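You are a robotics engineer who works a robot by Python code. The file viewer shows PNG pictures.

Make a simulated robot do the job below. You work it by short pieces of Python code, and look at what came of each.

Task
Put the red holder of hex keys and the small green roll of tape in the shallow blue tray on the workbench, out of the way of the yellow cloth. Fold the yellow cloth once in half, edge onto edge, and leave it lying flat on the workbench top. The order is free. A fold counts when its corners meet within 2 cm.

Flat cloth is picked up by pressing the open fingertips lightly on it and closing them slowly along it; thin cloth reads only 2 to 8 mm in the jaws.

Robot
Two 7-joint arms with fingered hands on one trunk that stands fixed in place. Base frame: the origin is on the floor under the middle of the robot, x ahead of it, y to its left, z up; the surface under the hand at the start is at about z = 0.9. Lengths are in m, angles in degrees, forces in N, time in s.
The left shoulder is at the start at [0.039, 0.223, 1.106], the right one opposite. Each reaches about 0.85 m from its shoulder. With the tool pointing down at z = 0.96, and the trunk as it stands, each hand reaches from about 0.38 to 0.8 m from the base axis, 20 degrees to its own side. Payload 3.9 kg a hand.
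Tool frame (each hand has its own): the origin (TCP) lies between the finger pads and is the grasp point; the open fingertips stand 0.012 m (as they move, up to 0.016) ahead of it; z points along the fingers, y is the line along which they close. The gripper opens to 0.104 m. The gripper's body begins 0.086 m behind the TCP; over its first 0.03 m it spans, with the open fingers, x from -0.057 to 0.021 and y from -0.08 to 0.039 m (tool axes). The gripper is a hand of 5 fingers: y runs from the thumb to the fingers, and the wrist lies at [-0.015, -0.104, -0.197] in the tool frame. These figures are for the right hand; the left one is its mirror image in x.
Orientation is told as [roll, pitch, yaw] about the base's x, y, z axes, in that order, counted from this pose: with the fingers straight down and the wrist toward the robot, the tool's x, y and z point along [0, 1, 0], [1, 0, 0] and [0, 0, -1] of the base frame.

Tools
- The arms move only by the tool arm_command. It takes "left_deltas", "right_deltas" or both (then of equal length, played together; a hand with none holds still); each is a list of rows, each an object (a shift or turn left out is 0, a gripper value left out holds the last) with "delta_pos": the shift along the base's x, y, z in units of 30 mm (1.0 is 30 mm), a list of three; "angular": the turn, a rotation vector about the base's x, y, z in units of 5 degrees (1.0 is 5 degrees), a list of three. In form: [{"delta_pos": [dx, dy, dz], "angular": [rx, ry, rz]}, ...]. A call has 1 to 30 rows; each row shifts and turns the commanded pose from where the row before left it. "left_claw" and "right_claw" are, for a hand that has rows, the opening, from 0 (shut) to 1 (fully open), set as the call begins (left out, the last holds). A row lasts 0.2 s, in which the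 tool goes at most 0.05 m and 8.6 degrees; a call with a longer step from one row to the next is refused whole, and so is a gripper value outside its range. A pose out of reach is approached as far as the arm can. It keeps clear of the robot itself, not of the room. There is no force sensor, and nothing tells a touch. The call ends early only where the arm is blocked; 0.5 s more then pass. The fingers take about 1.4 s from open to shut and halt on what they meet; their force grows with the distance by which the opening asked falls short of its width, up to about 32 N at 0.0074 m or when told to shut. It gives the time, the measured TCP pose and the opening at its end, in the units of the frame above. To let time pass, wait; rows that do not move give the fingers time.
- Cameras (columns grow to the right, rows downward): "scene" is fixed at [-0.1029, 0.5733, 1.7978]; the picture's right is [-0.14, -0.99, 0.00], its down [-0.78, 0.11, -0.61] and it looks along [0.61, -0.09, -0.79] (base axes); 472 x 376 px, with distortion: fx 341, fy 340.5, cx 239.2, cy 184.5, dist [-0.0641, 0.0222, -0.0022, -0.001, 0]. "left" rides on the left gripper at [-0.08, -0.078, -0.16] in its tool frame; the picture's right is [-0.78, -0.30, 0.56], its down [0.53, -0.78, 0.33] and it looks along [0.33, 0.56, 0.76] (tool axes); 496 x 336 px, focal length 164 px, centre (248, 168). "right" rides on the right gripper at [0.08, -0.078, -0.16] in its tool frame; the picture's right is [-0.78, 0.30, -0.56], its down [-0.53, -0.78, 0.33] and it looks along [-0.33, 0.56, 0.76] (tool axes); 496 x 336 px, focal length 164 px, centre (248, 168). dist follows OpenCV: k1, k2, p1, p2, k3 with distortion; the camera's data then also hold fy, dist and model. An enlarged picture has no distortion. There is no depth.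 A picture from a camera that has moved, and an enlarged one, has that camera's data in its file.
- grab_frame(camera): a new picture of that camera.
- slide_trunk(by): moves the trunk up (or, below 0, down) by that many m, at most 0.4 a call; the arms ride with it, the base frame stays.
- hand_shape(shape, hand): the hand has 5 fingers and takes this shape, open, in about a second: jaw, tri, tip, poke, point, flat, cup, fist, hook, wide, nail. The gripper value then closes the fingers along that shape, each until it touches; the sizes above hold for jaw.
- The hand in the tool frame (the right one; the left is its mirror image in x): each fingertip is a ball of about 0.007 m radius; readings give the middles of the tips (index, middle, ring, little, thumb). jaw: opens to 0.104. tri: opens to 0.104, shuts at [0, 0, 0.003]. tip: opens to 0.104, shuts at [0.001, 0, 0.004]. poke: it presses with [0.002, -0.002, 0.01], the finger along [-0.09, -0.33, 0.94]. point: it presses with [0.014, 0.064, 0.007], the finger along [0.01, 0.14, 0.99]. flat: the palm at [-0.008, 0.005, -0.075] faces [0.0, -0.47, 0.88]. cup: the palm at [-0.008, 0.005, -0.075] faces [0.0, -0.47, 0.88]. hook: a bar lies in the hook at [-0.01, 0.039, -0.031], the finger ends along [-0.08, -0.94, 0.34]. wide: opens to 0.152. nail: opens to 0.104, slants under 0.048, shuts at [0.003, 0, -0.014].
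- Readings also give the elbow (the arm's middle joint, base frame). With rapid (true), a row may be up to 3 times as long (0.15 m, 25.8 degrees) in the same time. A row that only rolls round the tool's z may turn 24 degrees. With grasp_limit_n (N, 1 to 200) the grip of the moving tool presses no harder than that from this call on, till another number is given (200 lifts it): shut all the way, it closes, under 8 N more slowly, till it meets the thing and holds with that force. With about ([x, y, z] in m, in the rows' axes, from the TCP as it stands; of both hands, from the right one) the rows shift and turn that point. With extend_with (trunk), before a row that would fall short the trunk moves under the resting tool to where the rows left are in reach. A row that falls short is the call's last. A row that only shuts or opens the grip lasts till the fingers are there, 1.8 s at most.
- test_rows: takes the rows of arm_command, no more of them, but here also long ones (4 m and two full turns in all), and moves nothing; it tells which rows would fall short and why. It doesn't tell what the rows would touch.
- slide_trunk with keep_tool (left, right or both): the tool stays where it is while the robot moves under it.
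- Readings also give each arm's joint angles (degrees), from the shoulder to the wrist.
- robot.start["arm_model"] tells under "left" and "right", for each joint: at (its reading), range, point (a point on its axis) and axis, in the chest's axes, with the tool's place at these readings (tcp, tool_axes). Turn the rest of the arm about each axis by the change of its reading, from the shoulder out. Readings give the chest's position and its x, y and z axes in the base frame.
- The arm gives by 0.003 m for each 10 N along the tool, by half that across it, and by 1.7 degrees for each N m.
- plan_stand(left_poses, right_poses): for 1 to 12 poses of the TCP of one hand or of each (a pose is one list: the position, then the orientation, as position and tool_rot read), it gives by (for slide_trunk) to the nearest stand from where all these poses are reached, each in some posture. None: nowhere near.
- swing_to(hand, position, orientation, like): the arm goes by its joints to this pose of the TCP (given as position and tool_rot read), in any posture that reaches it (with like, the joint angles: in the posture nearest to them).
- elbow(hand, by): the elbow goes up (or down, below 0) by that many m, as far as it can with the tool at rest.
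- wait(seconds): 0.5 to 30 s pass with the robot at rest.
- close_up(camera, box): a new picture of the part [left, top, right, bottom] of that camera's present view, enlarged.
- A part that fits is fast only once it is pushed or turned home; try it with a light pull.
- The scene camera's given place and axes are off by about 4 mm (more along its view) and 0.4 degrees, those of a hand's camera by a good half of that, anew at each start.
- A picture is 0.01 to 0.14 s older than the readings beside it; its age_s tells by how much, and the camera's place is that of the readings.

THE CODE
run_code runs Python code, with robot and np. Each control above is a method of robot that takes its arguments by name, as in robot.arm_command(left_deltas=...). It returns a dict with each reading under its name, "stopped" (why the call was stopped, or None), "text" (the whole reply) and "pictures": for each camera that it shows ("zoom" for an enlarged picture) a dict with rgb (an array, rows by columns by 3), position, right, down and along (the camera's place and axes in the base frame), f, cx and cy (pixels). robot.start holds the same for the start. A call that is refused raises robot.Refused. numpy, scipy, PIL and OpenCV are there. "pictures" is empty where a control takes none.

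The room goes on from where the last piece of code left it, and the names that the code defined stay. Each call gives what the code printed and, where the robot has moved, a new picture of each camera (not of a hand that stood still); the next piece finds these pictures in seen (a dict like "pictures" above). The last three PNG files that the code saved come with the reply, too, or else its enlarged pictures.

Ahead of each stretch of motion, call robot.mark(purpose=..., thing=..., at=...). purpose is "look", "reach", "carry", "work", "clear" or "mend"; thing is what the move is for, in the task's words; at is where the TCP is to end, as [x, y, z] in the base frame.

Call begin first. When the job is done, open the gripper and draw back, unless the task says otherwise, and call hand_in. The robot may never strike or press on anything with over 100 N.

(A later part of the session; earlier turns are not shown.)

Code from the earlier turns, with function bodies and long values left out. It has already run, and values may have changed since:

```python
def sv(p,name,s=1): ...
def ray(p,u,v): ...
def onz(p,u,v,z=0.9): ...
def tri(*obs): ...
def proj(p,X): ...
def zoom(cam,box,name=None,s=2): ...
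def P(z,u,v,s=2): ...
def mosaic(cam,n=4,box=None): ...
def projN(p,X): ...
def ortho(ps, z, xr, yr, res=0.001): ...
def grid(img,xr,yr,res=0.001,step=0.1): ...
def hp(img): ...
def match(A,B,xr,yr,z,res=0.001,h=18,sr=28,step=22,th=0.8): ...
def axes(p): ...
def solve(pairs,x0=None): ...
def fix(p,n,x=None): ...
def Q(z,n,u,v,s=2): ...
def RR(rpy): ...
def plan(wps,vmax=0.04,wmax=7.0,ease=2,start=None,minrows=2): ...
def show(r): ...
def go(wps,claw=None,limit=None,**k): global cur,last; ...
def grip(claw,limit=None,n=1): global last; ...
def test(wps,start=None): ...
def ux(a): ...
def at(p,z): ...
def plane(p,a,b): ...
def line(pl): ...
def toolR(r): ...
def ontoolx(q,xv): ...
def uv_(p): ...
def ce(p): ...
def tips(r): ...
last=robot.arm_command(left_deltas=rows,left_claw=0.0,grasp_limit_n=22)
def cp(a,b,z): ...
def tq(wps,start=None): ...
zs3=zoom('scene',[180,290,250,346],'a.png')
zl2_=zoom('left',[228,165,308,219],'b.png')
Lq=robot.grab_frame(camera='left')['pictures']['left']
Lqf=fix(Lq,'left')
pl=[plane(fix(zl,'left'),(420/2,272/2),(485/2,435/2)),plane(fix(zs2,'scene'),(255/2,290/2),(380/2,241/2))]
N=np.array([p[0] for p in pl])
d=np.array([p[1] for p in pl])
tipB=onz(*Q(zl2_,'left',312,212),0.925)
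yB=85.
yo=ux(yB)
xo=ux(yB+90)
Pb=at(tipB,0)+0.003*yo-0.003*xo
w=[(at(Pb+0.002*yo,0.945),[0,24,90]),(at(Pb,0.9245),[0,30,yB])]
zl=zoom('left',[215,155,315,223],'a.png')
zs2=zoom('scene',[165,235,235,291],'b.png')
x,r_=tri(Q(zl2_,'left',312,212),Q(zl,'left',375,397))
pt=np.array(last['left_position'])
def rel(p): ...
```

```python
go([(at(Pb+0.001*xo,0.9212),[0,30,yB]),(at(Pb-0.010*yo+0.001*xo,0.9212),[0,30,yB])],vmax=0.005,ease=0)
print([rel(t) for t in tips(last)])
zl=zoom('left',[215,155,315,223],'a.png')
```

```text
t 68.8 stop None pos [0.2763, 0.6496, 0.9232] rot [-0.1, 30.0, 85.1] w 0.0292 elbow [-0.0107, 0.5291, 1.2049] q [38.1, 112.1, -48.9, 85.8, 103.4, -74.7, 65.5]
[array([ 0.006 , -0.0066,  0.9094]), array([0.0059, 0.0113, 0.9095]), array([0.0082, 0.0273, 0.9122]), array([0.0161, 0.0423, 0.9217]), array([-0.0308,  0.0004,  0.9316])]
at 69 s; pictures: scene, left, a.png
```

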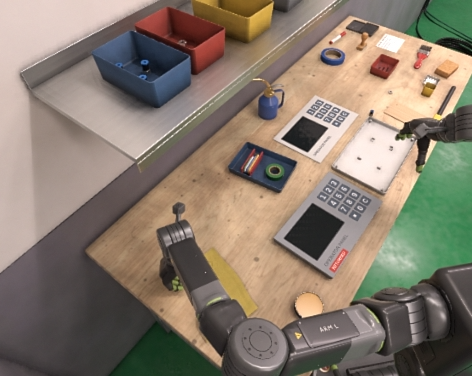

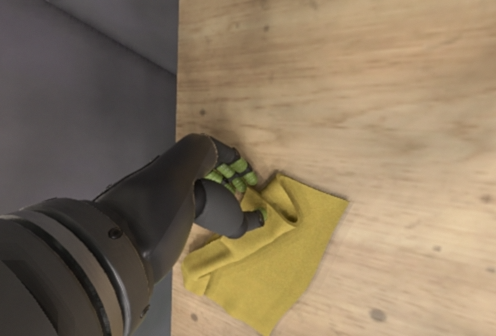

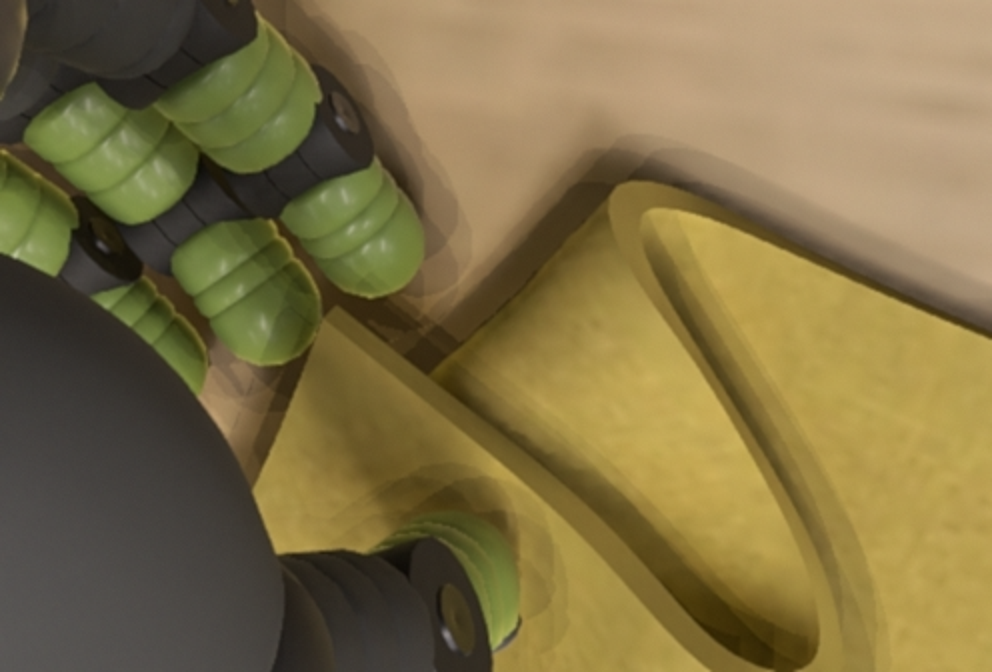

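```python
grip(0.0,limit=7.5,n=5)
zl=zoom('left',[215,155,315,223],'a.png')
```

```text
t 70.8 stop None pos [0.2762, 0.6497, 0.9233] rot [0.0, 30.0, 85.1] w 0.0 elbow [-0.0107, 0.5291, 1.2049] q [38.1, 112.1, -48.8, 85.7, 103.4, -74.8, 65.5]
[[-0.0068, 0.0052, 0.0052], [0.0107, 0.0032, 0.0052], [0.0272, -0.0004, 0.0016], [0.0429, 0.0019, -0.0128], [-0.0006, -0.0083, 0.0039]]
at 71 s; pictures: scene, left, a.png
```

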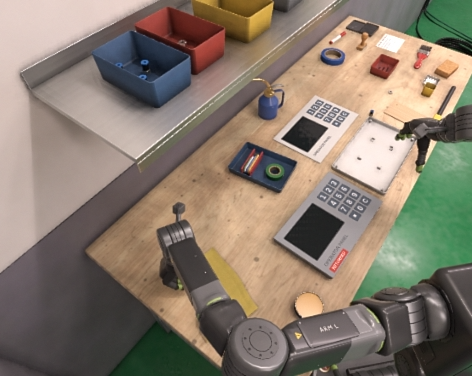

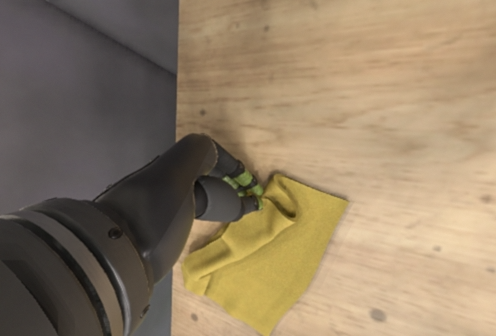

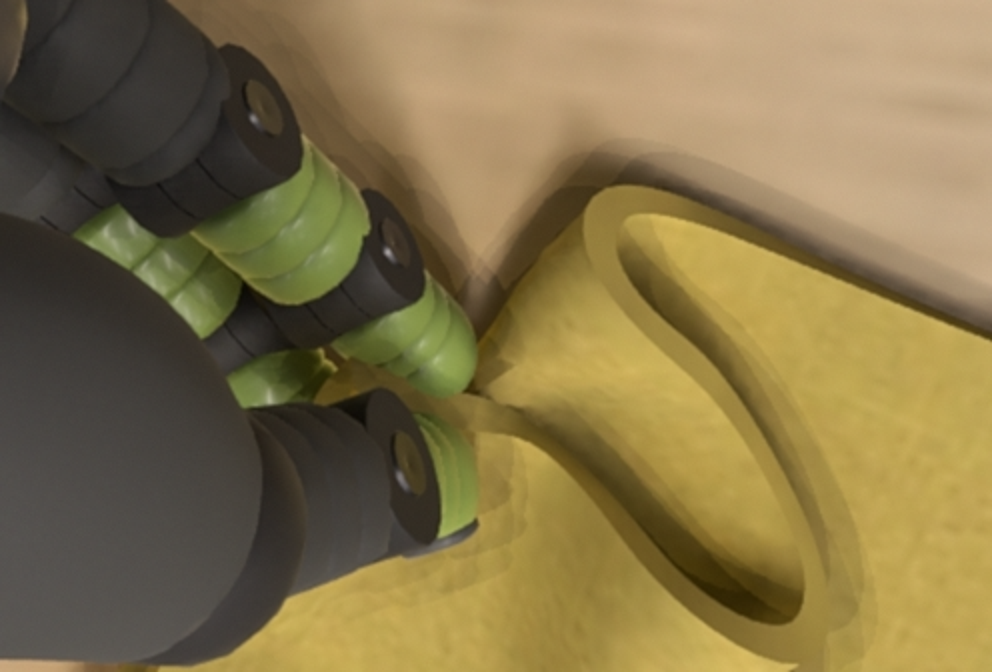

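```python
robot.mark(purpose='mend',thing='yellow cloth',at=cp(0.225,-0.102,0.935).tolist())
go([(cp(0.150,-0.058,0.938),[0,28,yB]),(cp(0.180,-0.080,0.948),[0,22,yB])],claw=0.0,limit=15,vmax=0.01,wmax=3,ease=1)
print(last['left_fingertips'])
zl=zoom('left',[170,140,390,289],'a.png')
```

```text
t 72.7 stop None pos [0.2689, 0.7027, 0.9499] rot [-0.1, 22.2, 84.9] w 0.0 elbow [-0.0055, 0.5318, 1.2144] q [37.3, 113.2, -46.5, 80.5, 98.5, -73.8, 61.9]
[[-0.006, 0.005, 0.005], [0.0107, 0.0032, 0.0052], [0.0272, -0.0004, 0.0016], [0.0429, 0.0019, -0.0128], [0.0007, -0.0069, 0.0033]]
at 73 s; pictures: scene, left, a.png
```

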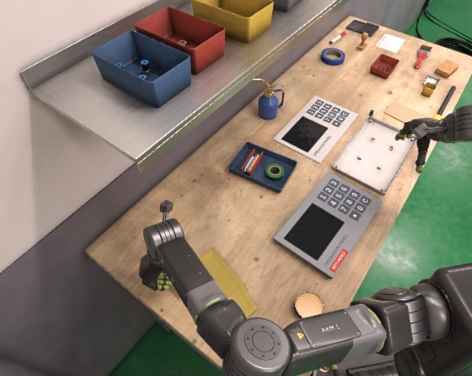

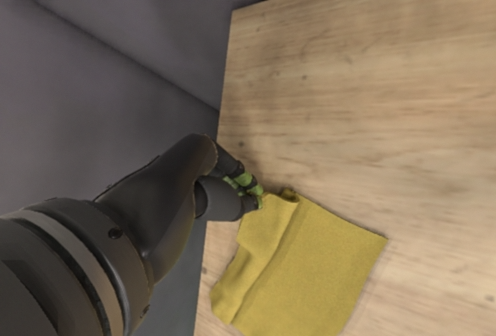

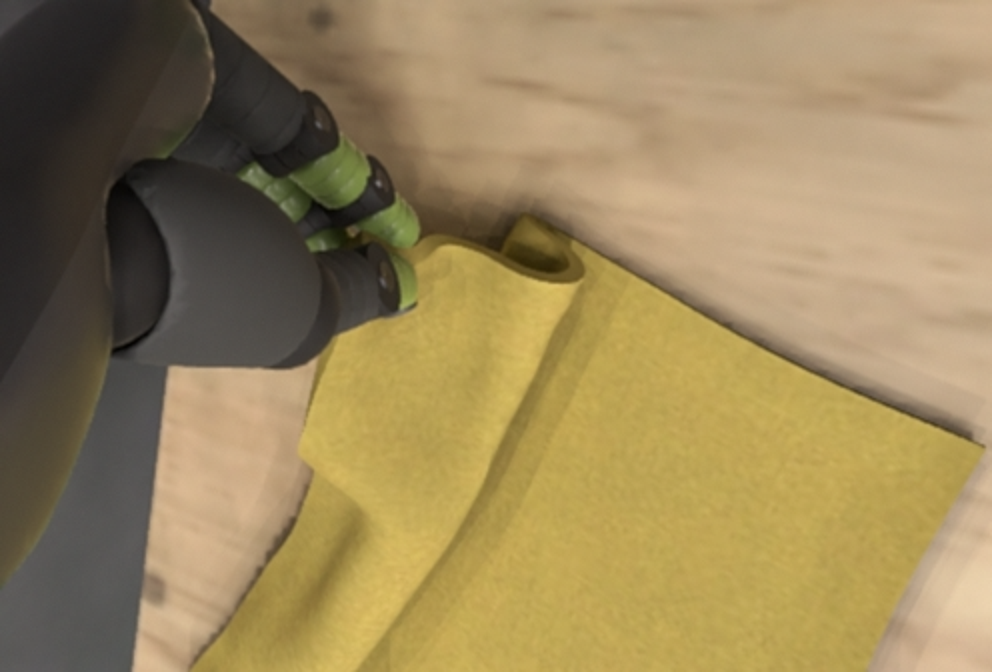

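```python
Lq=robot.grab_frame(camera='left')['pictures']['left'];Lqf=fix(Lq,'left')
zs2=zoom('scene',[160,232,290,345],'a.png');zl3_=zoom('left',[185,250,312,336],'b.png')
print('A',ce(onz(*Q(zl,'left',984,447),.904)),'crease',ce(onz(*Q(zl,'left',525,216),.911)),'roll',ce(onz(*Q(zl,'left',584,272),.925)))
print('side edge',[ce(onz(*Q(zl,'left',*q),.904)) for q in [(600,255),(700,313),(850,390)]])
print('D',ce(onz(fix(seen['scene'],'scene'),258,308,.904)))
```

```text
A [ 0.0357 -0.0632  0.904 ] crease [ 0.1508 -0.0899  0.911 ] roll [ 0.1309 -0.0816  0.925 ]
side edge [array([ 0.1291, -0.0836,  0.904 ]), array([ 0.1009, -0.0754,  0.904 ]), array([ 0.064, -0.067,  0.904])]
D [0.0862 0.147  0.904 ]
at 73 s; pictures: a.png, b.png
```

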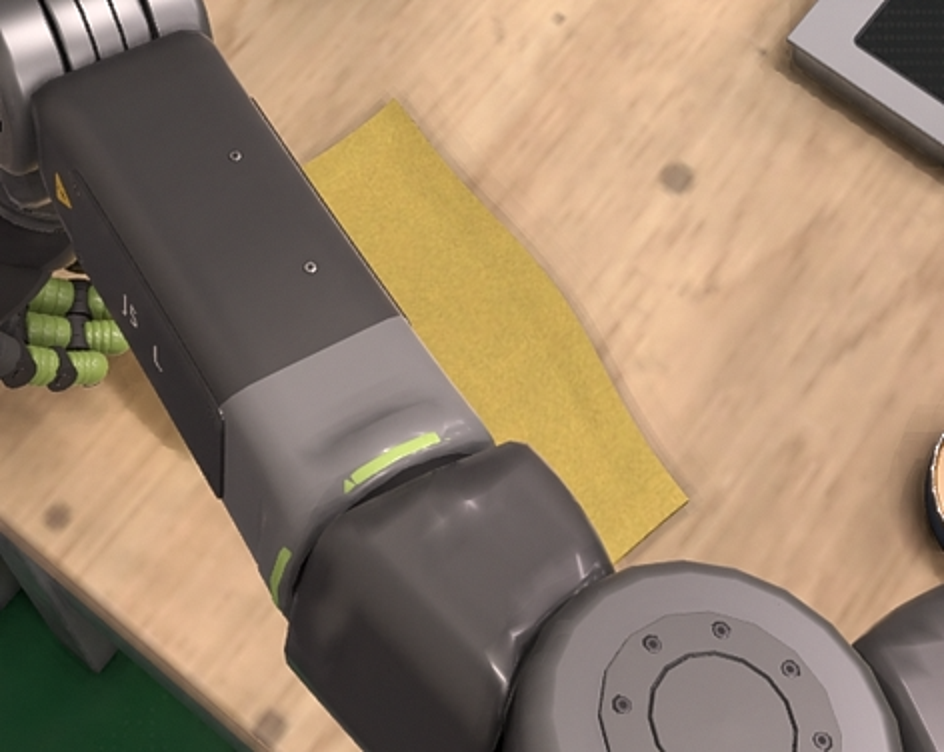

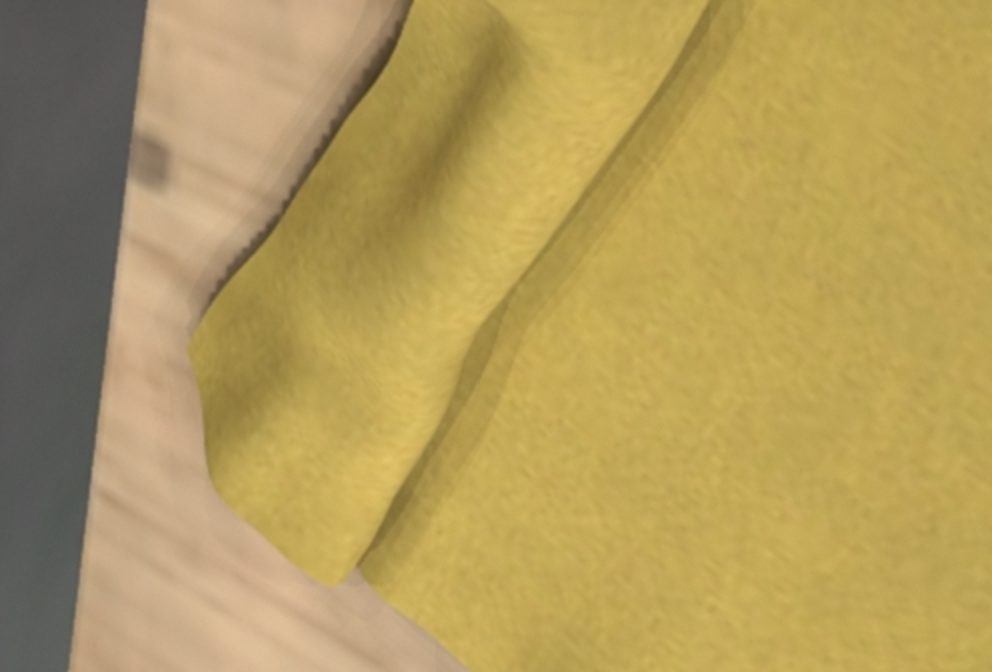

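```python
w=[(cp(0.150,-0.084,0.972),[0,8,100]),(cp(0.110,-0.074,0.972),[0,-6,118]),(cp(0.072,-0.063,0.948),[0,-20,133])]
print(tq(w+[(cp(0.047,-0.058,0.921),[0,-28,138])]))
robot.mark(purpose='work',thing='yellow cloth',at=cp(0.047,-0.058,0.922).tolist())
go(w,vmax=0.013,wmax=6,ease=1)
print(last['left_fingertips'])
zl=zoom('left',[170,130,410,293],'a.png');zs2=zoom('scene',[160,232,290,345],'b.png')
```

```text
every row is in reach
t 75.7 stop None pos [0.3272, 0.608, 0.9492] rot [0.0, -19.7, 132.9] w 0.0 elbow [0.169, 0.4841, 1.2551] q [-28.7, 127.3, 3.5, 92.9, 89.6, -102.7, 145.2]
[[-0.006, 0.005, 0.005], [0.0111, 0.0047, 0.0054], [0.0272, -0.0004, 0.0016], [0.0429, 0.0019, -0.0128], [0.0005, -0.0061, 0.0037]]
at 76 s; pictures: scene, left, a.png, b.png
```

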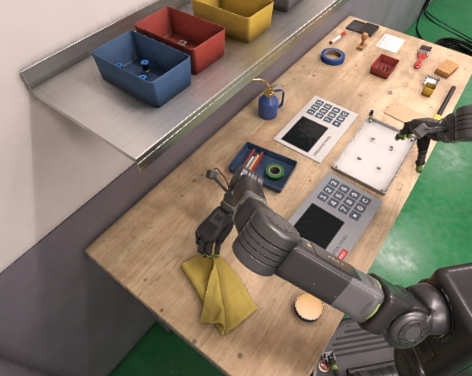

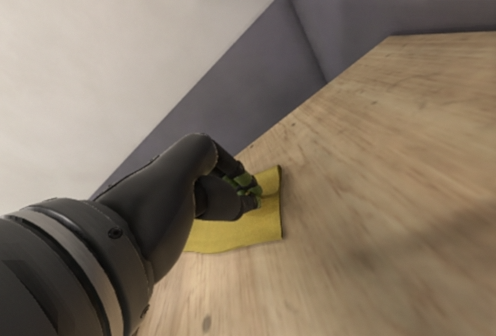

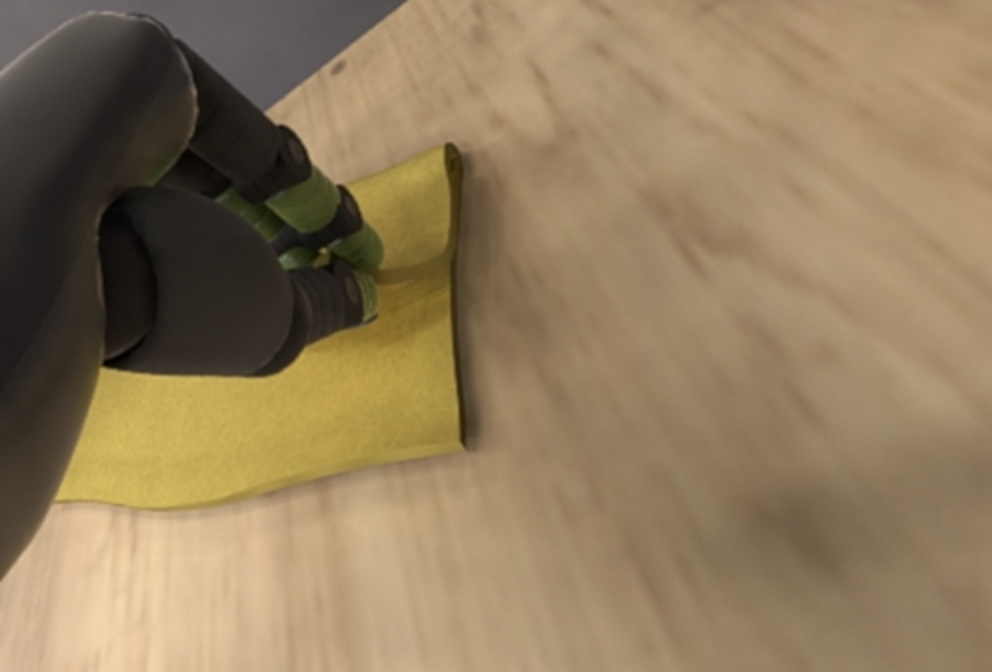

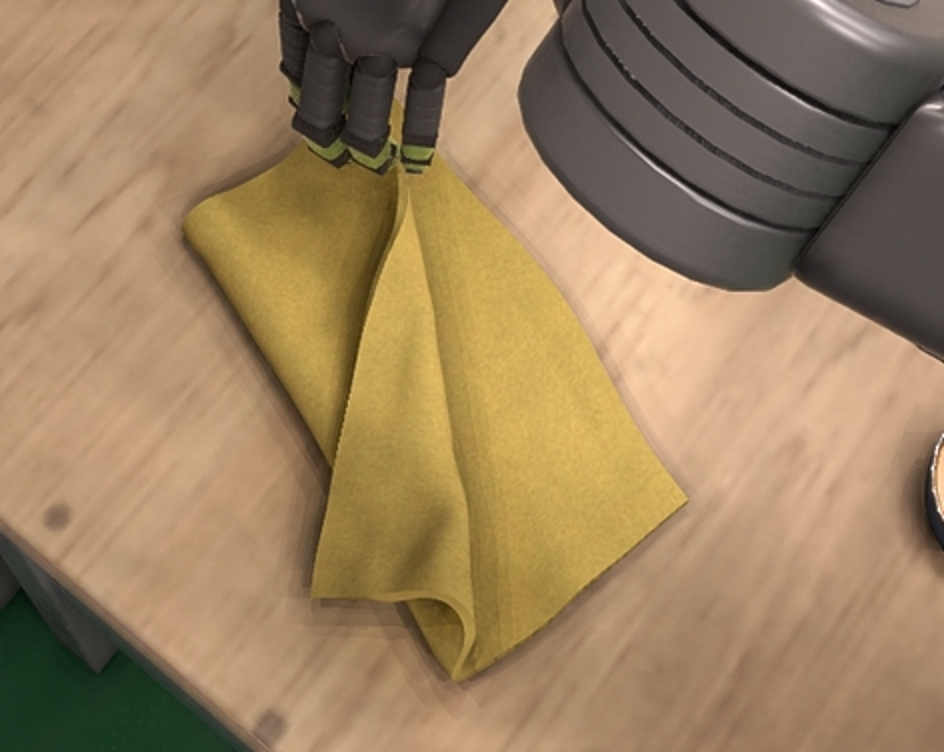

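```python
A_=onz(*Q(zl,'left',464,446),.905);D_=onz(*Q(zs2,'scene',689,501),.904)
print('A',ce(A_),'D',ce(D_))
x,r_=tri(Q(zl,'left',452,145),Q(zs2,'scene',183,226));print('crease B',ce(x),r_)
k1=onz(*Q(zs2,'scene',183,232),.907);k2=onz(*Q(zs2,'scene',457,681),.907);print(ce(k1),ce(k2),np.linalg.norm(k1-A_),np.linalg.norm(k2-D_))
print('C',[ce(onz(*Q(zs2,'scene',312,597),z)) for z in (.91,.92)])
print([ce(t) for t in tips(last)])
za=zoom('left',[225,160,305,214],'a.png')
```

```text
A [ 0.0344 -0.0647  0.905 ] D [0.0862 0.1476 0.904 ]
crease B [ 0.1417 -0.0891  0.9081] [0.00033766284180273095, 0.00033766284180268243]
[ 0.1434 -0.0879  0.907 ] [0.1977 0.1248 0.907 ] 0.11143532940176475 0.113888086818857
C [array([0.2131, 0.0623, 0.91  ]), array([0.2144, 0.0649, 0.92  ])]
[array([ 0.0778, -0.0662,  0.9462]), array([ 0.0769, -0.0492,  0.9457]), array([ 0.0701, -0.0333,  0.9476]), array([ 0.0667, -0.0178,  0.9619]), array([ 0.0666, -0.0602,  0.9437])]
at 76 s; pictures: a.png
```

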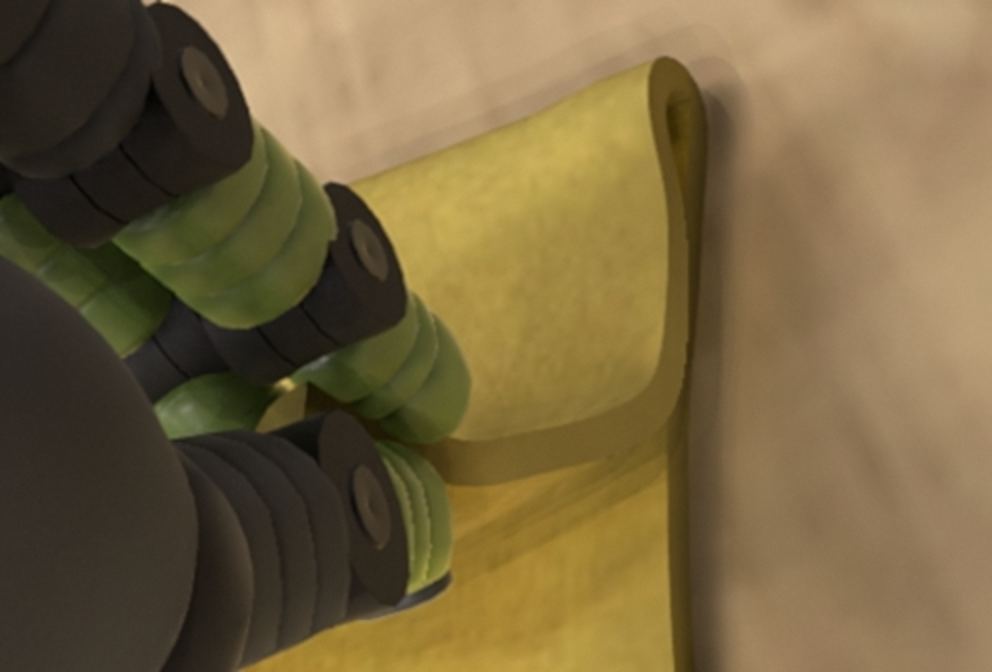

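```python
go([(cp(0.059,-0.062,0.934),[0,-26,136]),(cp(0.050,-0.062,0.9205),[0,-30,138])],vmax=0.008,wmax=4,ease=1)
zl=zoom('left',[215,150,335,231],'a.png')
robot.mark(purpose='clear',thing='yellow cloth',at=cp(0.05,-0.06,0.96).tolist())
go([(cp(0.048,-0.062,0.9245),[0,-30,138])],claw=0.15,vmax=0.002,ease=0)
robot.mark(purpose='reach',thing='yellow cloth',at=cp(0.205,0.055,0.925).tolist())
go([(cp(0.044,-0.063,0.955),[0,-24,137]),(cp(0.11,-0.005,0.978),[0,0,130]),(cp(0.19,0.045,0.962),[0,18,125])],vmax=0.028,wmax=7,ease=1)
zl2_=zoom('left',[170,130,410,293],'b.png');zs2=zoom('scene',[160,232,290,345],'c.png')
```

```text
t 78.1 stop None pos [0.3386, 0.5922, 0.9209] rot [0.0, -29.8, 137.8] w 0.0 elbow [0.2335, 0.455, 1.2349] q [-45.8, 134.7, 9.1, 85.4, 95.2, -106.1, 151.4]
t 79.0 stop None pos [0.3418, 0.5893, 0.9266] rot [0.0, -29.8, 137.8] w 0.0177 elbow [0.2338, 0.4515, 1.2376] q [-45.3, 135.0, 9.1, 85.4, 95.4, -106.6, 151.3]
t 82.1 stop None pos [0.1678, 0.6268, 0.9626] rot [-0.3, 18.1, 124.8] w 0.0176 elbow [-0.0882, 0.4719, 1.2789] q [44.8, 133.7, -59.7, 110.0, 99.4, -75.9, 111.1]
at 82 s; pictures: scene, left, a.png, b.png, c.png
```

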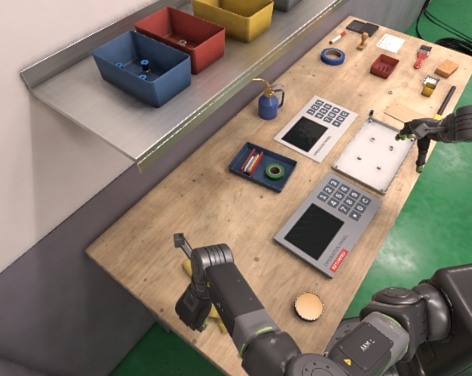

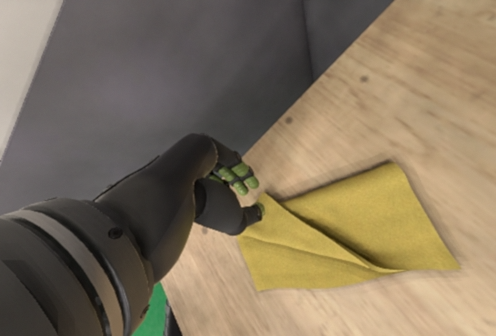

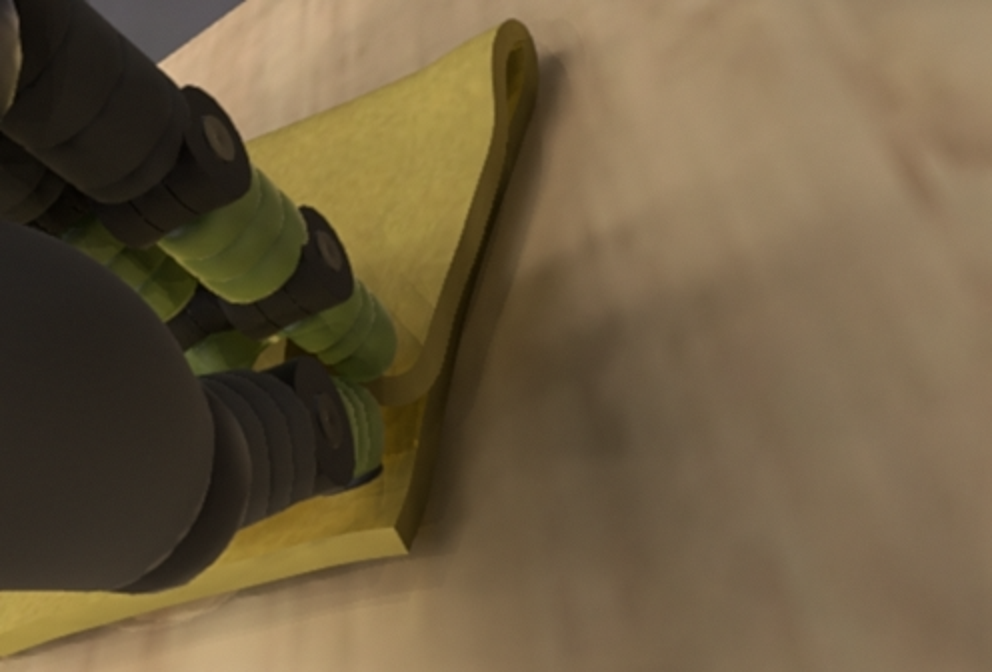

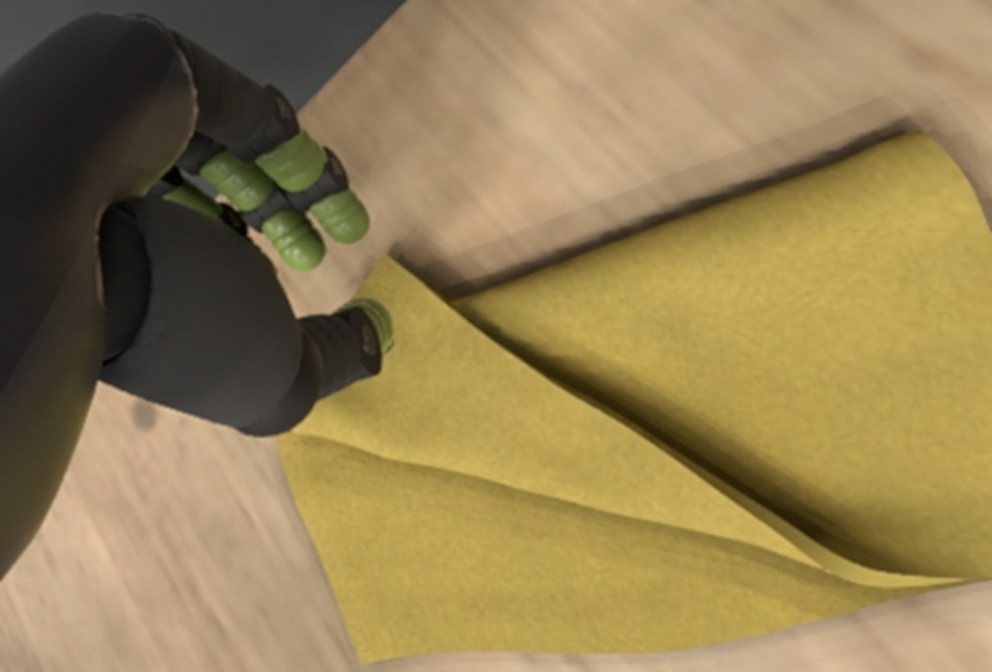

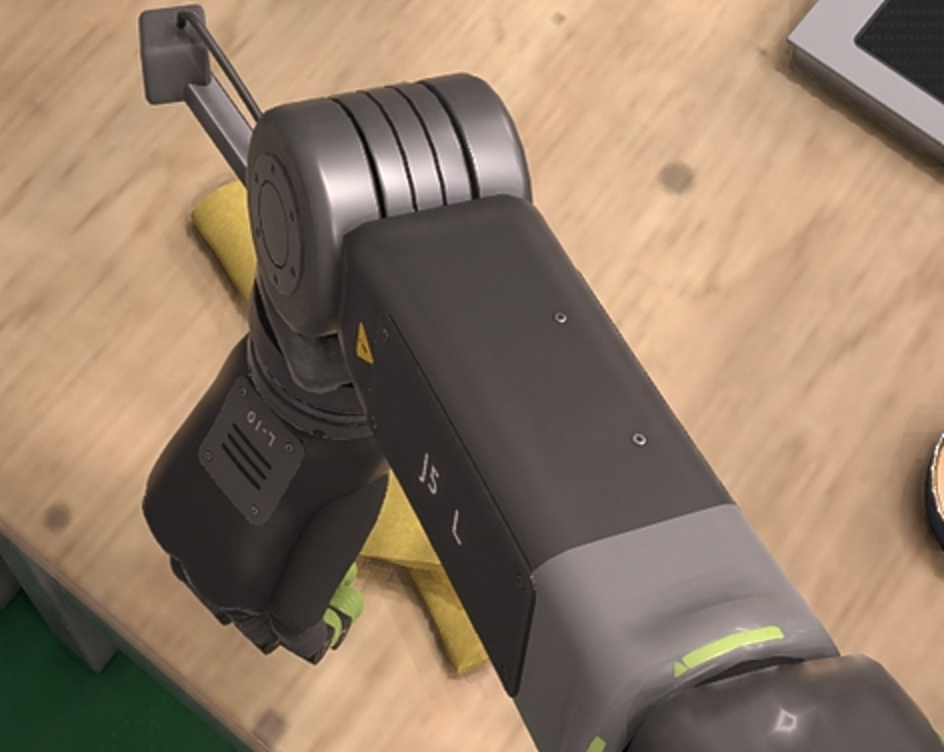

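```python
zC1=zoom('left',[228,165,308,219],'a.png');zA=zoom('left',[396,225,496,293],'b.png')
for z in (0.91,0.915,0.92): print(z,'C',ce(onz(*Q(zl2_,'left',385,254),z)),'BC edge',ce(onz(*Q(zl2_,'left',560,385),z)),'side',ce(onz(*Q(zl2_,'left',345,308),z)))
print('crease',[ce(onz(*Q(zl2_,'left',*q),.907)) for q in [(455,298),(700,215),(920,133)]],ce(onz(*Q(zs2,'scene',460,674),.907)))
print('D',ce(onz(*Q(zl2_,'left',360,664),.904)))
pl=plane(fix(zs2,'scene'),(360/2,555/2),(435/2,568/2))
for uv in [(385,254),(345,308)]:
    o,dd=ray(*Q(zl2_,'left',*uv));t=(pl[1]-pl[0]@o)/(pl[0]@dd);print('tri',ce(o+t*dd))
```

```text
0.91 C [0.1946 0.055  0.91  ] BC edge [0.1283 0.0309 0.91  ] side [0.1877 0.0795 0.91  ]
0.915 C [0.1938 0.0533 0.915 ] BC edge [0.1289 0.0297 0.915 ] side [0.187  0.0772 0.915 ]
0.92 C [0.193  0.0516 0.92  ] BC edge [0.1295 0.0286 0.92  ] side [0.1864 0.075  0.92  ]
crease [array([0.1685, 0.0438, 0.907 ]), array([ 0.1475, -0.0339,  0.907 ]), array([ 0.1344, -0.0896,  0.907 ])] [0.1951 0.124  0.907 ]
D [0.0842 0.1513 0.904 ]
tri [0.1949 0.0555 0.9085]
tri [0.1864 0.075  0.92  ]
at 82 s; pictures: a.png, b.png
```

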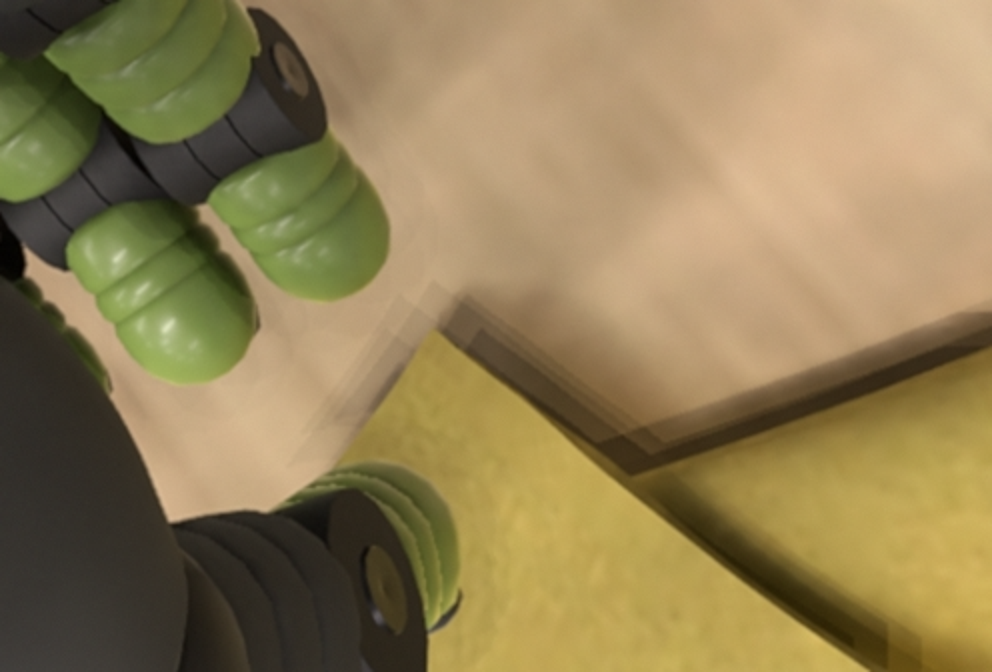

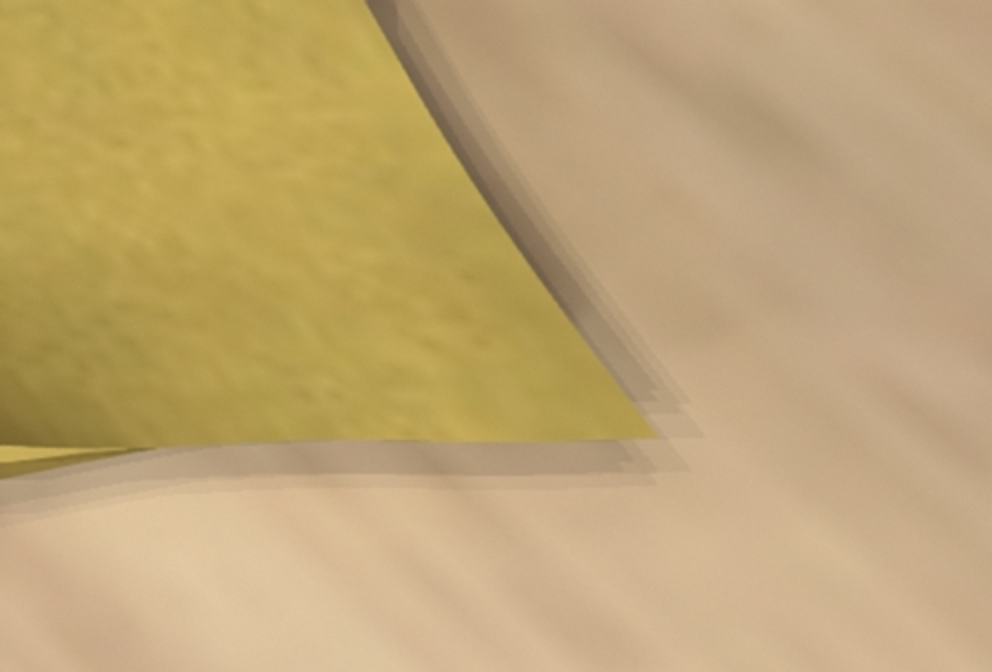

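```python
print('B',ce(onz(*Q(zA,'left',657,437),.908)))
tipC=onz(*Q(zC1,'left',435,330),0.914);print(ce(tipC))
yC=100.;yo=ux(yC);xo=ux(yC+90)
Pc=at(tipC,0)+0.004*yo-0.003*xo
w=[(at(Pc+0.002*yo,0.942),[0,26,107]),(at(Pc,0.9215),[0,30,yC])]
print(tq(w))
for yaw,pit in ((90,-15),(100,-20),(110,-25),(120,-30)):
    print(yaw,pit,tq(w+[(cp(0.15,0.10,0.97),[0,0,yaw]),(cp(0.098,0.139,0.921),[0,pit,yaw]),(cp(0.09,0.14,0.96),[0,pit,yaw])]))
go(w,claw=0.28,vmax=0.011,wmax=5,ease=1)
pt=np.array(last['left_position'])
print([rel(t) for t in tips(last)])
zl=zoom('left',[215,155,315,223],'a.png');zs2=zoom('scene',[175,280,245,336],'b.png')
```

```text
B [ 0.0248 -0.0649  0.908 ]
[0.1943 0.0535 0.914 ]
every row is in reach
90 -15 left hand would fall short: row 4, 5 (row 4: joint 4 at its end (1 is at the shoulder); short by 0.063 m and 12.0 degrees; the last pose is in reach w
100 -20 left hand would fall short: row 4, 5 (row 4: joint 4 at its end (1 is at the shoulder); short by 0.06 m and 14.0 degrees; the last pose is in reach wi
110 -25 left hand would fall short: row 4, 5 (row 4: joint 4 at its end (1 is at the shoulder); short by 0.05 m and 15.0 degrees; the last pose is in reach wi
120 -30 left hand would fall short: row 4, 5 (row 4: joint 4 at its end (1 is at the shoulder); short by 0.021 m and 7.0 degrees; the last pose is in reach wi
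t 83.9 stop None pos [0.1603, 0.6301, 0.9223] rot [0.0, 30.1, 100.1] w 0.0299 elbow [-0.1037, 0.486, 1.2367] q [55.5, 129.7, -71.8, 102.7, 104.5, -69.6, 76.1]
[array([ 0.0159, -0.0057,  0.9078]), array([0.0166, 0.0109, 0.9078]), array([0.0196, 0.0278, 0.9102]), array([0.0259, 0.042 , 0.9212]), array([-0.0211,  0.0003,  0.9301])]
at 84 s; pictures: scene, left, a.png, b.png
```

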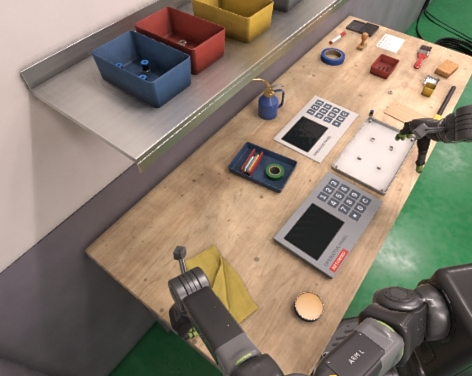

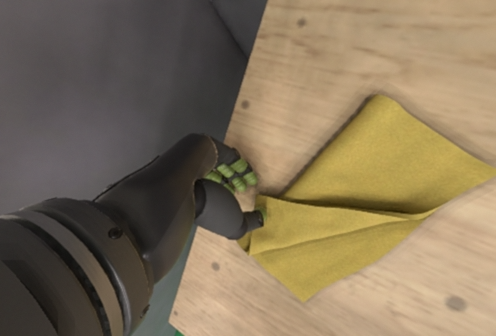

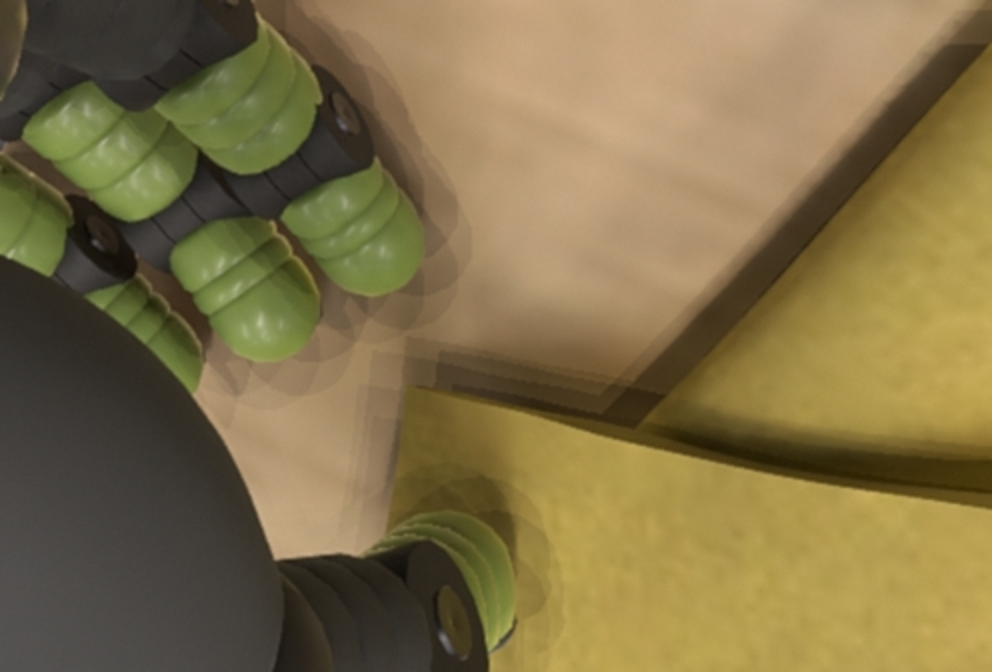

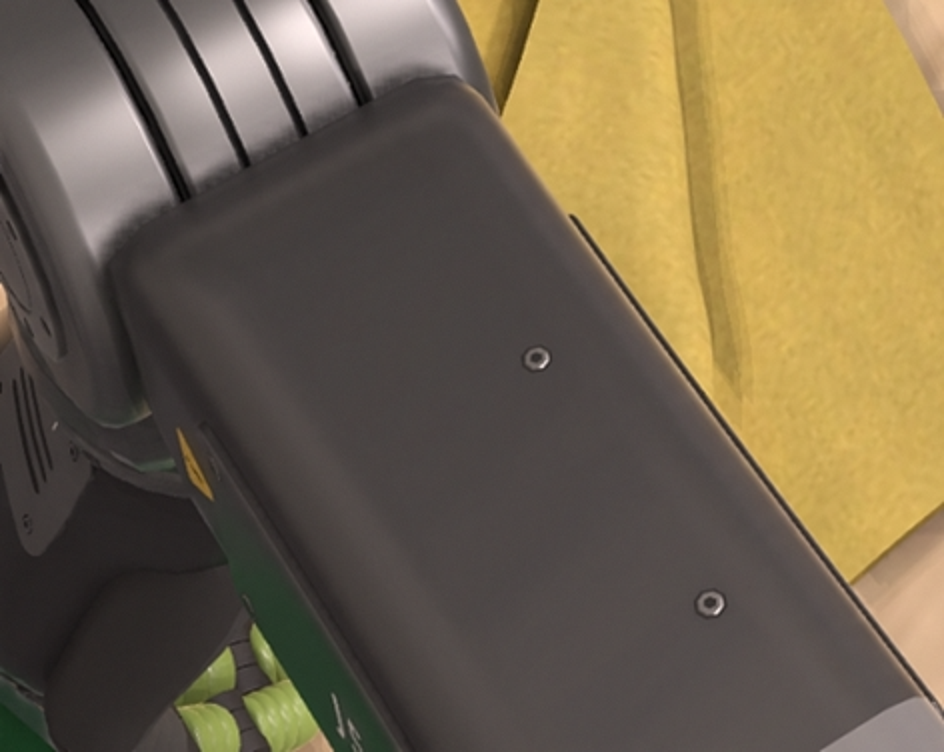

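```python
x,r_=tri(Q(zC1,'left',435,330),Q(zl,'left',407,388));print('C top',ce(x),rel(x),r_)
print([rel(onz(*Q(zl,'left',407,388),z)) for z in (0.91,0.914,0.918)])
print('crease',[rel(onz(*Q(zl,'left',*q),0.907)) for q in [(985,50),(800,255),(640,425)]])
for yaw,pit in ((100,5),(110,0),(120,0),(120,-10),(130,-10),(130,-20),(140,-20),(140,-30)):
    print(yaw,pit,tq([(cp(0.16,0.085,0.965),[0,12,(100+yaw)/2]),(cp(0.12,0.125,0.95),[0,pit+5,yaw]),(cp(0.098,0.139,0.921),[0,pit,yaw]),(cp(0.09,0.14,0.96),[0,pit,yaw])]))
```

```text
C top [0.1954 0.055  0.9107] [-0.0019  0.002   0.9107] [0.0006399983403722968, 0.0006399983403722061]
[array([-0.0016,  0.0028,  0.91  ]), array([-0.0013,  0.0012,  0.914 ]), array([-0.0011, -0.0005,  0.918 ])]
crease [array([-0.0028, -0.0757,  0.907 ]), array([-0.0121, -0.0464,  0.907 ]), array([-0.02  , -0.0192,  0.907 ])]
100 5 left hand would fall short: row 3, 4 (row 3: joint 4 at its end (1 is at the shoulder); short by 0.013 m and 2.0 degrees; the last pose is in reach wi
110 0 left hand would fall short: row 3, 4 (row 3: joint 4 at its end (1 is at the shoulder); short by 0.017 m and 2.0 degrees; the last pose is in reach wi
120 0 every row is in reach
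120 -10 left hand would fall short: row 3, 4 (row 3: joint 4 at its end (1 is at the shoulder); short by 0.014 m and 2.0 degrees; the last pose is in reach wi
130 -10 every row is in reach
130 -20 left hand would fall short: row 3 (row 3: joint 6, 7 at its end (1 is at the shoulder); short by 0.006 m and 1.0 degrees; another posture of the arm r
140 -20 every row is in reach
140 -30 left hand would fall short: row 3, 4 (row 3: joint 2, 7 at its end (1 is at the shoulder); short by 0.021 m and 3.0 degrees; another posture of the ar
at 84 s; pictures: scene
```

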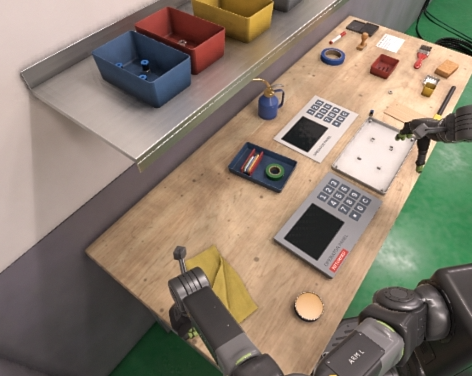

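```python
zs_old=zoom('scene',[160,232,290,345]);  # same camera data as the earlier picture
plS=plane(fix(zs_old,'scene'),(360/2,555/2),(435/2,568/2))
plH=plane(fix(zC1,'left'),(435/2,330/2),(335/2,465/2))
for uv in [(407,388),(400,440),(393,490),(386,533)]:
    o,dd=ray(*Q(zl,'left',*uv))
    print([ce(o+dd*(p[1]-p[0]@o)/(p[0]@dd)) for p in (plS,plH)])
plB=plane(fix(zC1,'left'),(435/2,330/2),(870/2,665/2))
for uv in [(407,388),(520,410),(640,440),(760,470),(880,492)]:
    o,dd=ray(*Q(zl,'left',*uv));print('BC',ce(o+dd*(plB[1]-plB[0]@o)/(plB[0]@dd)))
z5=zoom('left',[222,195,292,262],'a.png');z6=zoom('scene',[185,235,275,345],'b.png')
```

```text
[array([0.196 , 0.0551, 0.9111]), array([0.228 , 0.1404, 0.691 ])]
[array([0.1935, 0.0604, 0.9139]), array([0.214 , 0.1245, 0.7619])]
[array([0.1913, 0.0654, 0.9166]), array([0.2053, 0.1167, 0.8038])]
[array([0.1894, 0.0696, 0.919 ]), array([0.202 , 0.1224, 0.8101])]
BC [0.1956 0.054  0.9139]
BC [0.1823 0.0499 0.9123]
BC [0.1683 0.0413 0.9253]
BC [0.1567 0.0342 0.9362]
BC [0.1453 0.0315 0.9321]
at 84 s; pictures: a.png, b.png
```

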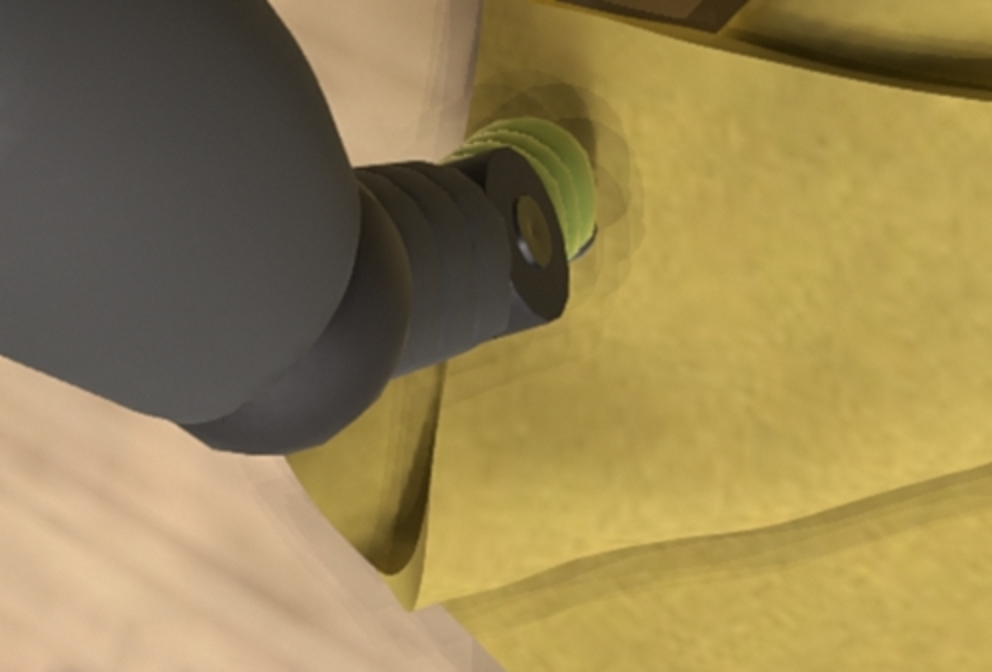

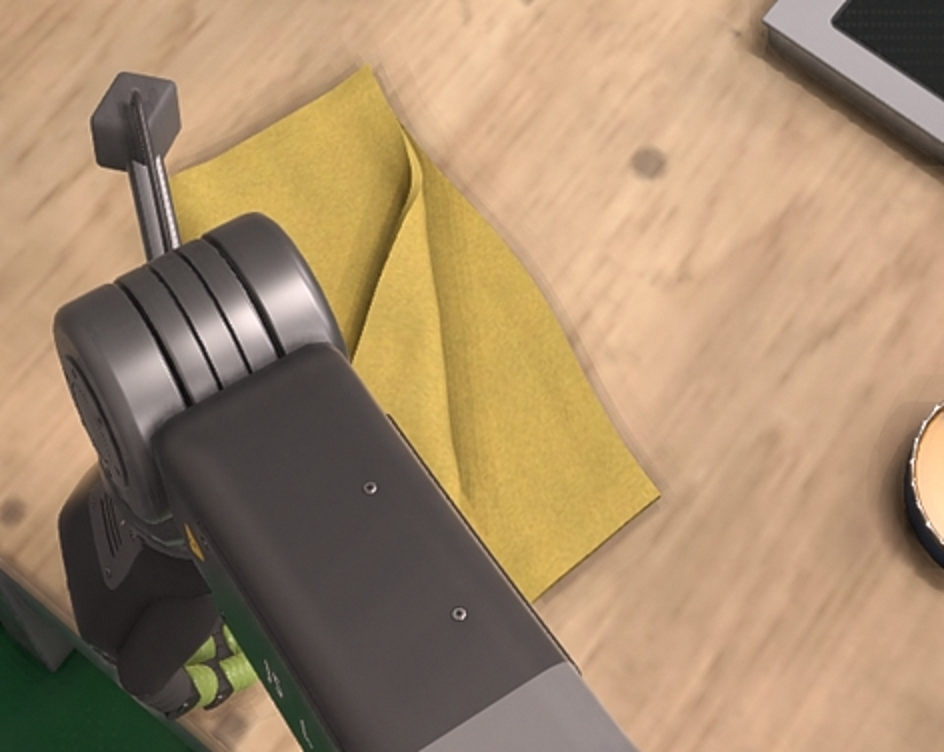

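```python
yC=121.;yo=ux(yC);xo=ux(yC+90)
def tcp_for_index(a,b,z): return at(cp(a,b,0)-0.0159*yo+0.0057*xo,z)
w=[(tcp_for_index(0.207,0.063,0.9228),[0,30,116]),(tcp_for_index(0.201,0.067,0.9218),[0,30,yC]),(tcp_for_index(0.186,0.0695,0.9215),[0,30,yC])]
print(tq(w))
go(w,vmax=0.006,wmax=5,ease=1)
print([ce(t) for t in tips(last)])
zl=zoom('left',[215,155,315,223],'a.png');zs2=zoom('scene',[175,280,245,336],'b.png')
```

```text
every row is in reach
t 86.0 stop None pos [0.1545, 0.5924, 0.923] rot [-0.1, 30.2, 120.7] w 0.0299 elbow [-0.1186, 0.4702, 1.255] q [53.7, 134.8, -71.6, 113.0, 104.9, -68.5, 102.1]
[array([0.1858, 0.0728, 0.9085]), array([0.1894, 0.0891, 0.9084]), array([0.1952, 0.1052, 0.9108]), array([0.2038, 0.1182, 0.9218]), array([0.1504, 0.085 , 0.9309])]
at 86 s; pictures: scene, left, a.png, b.png
```

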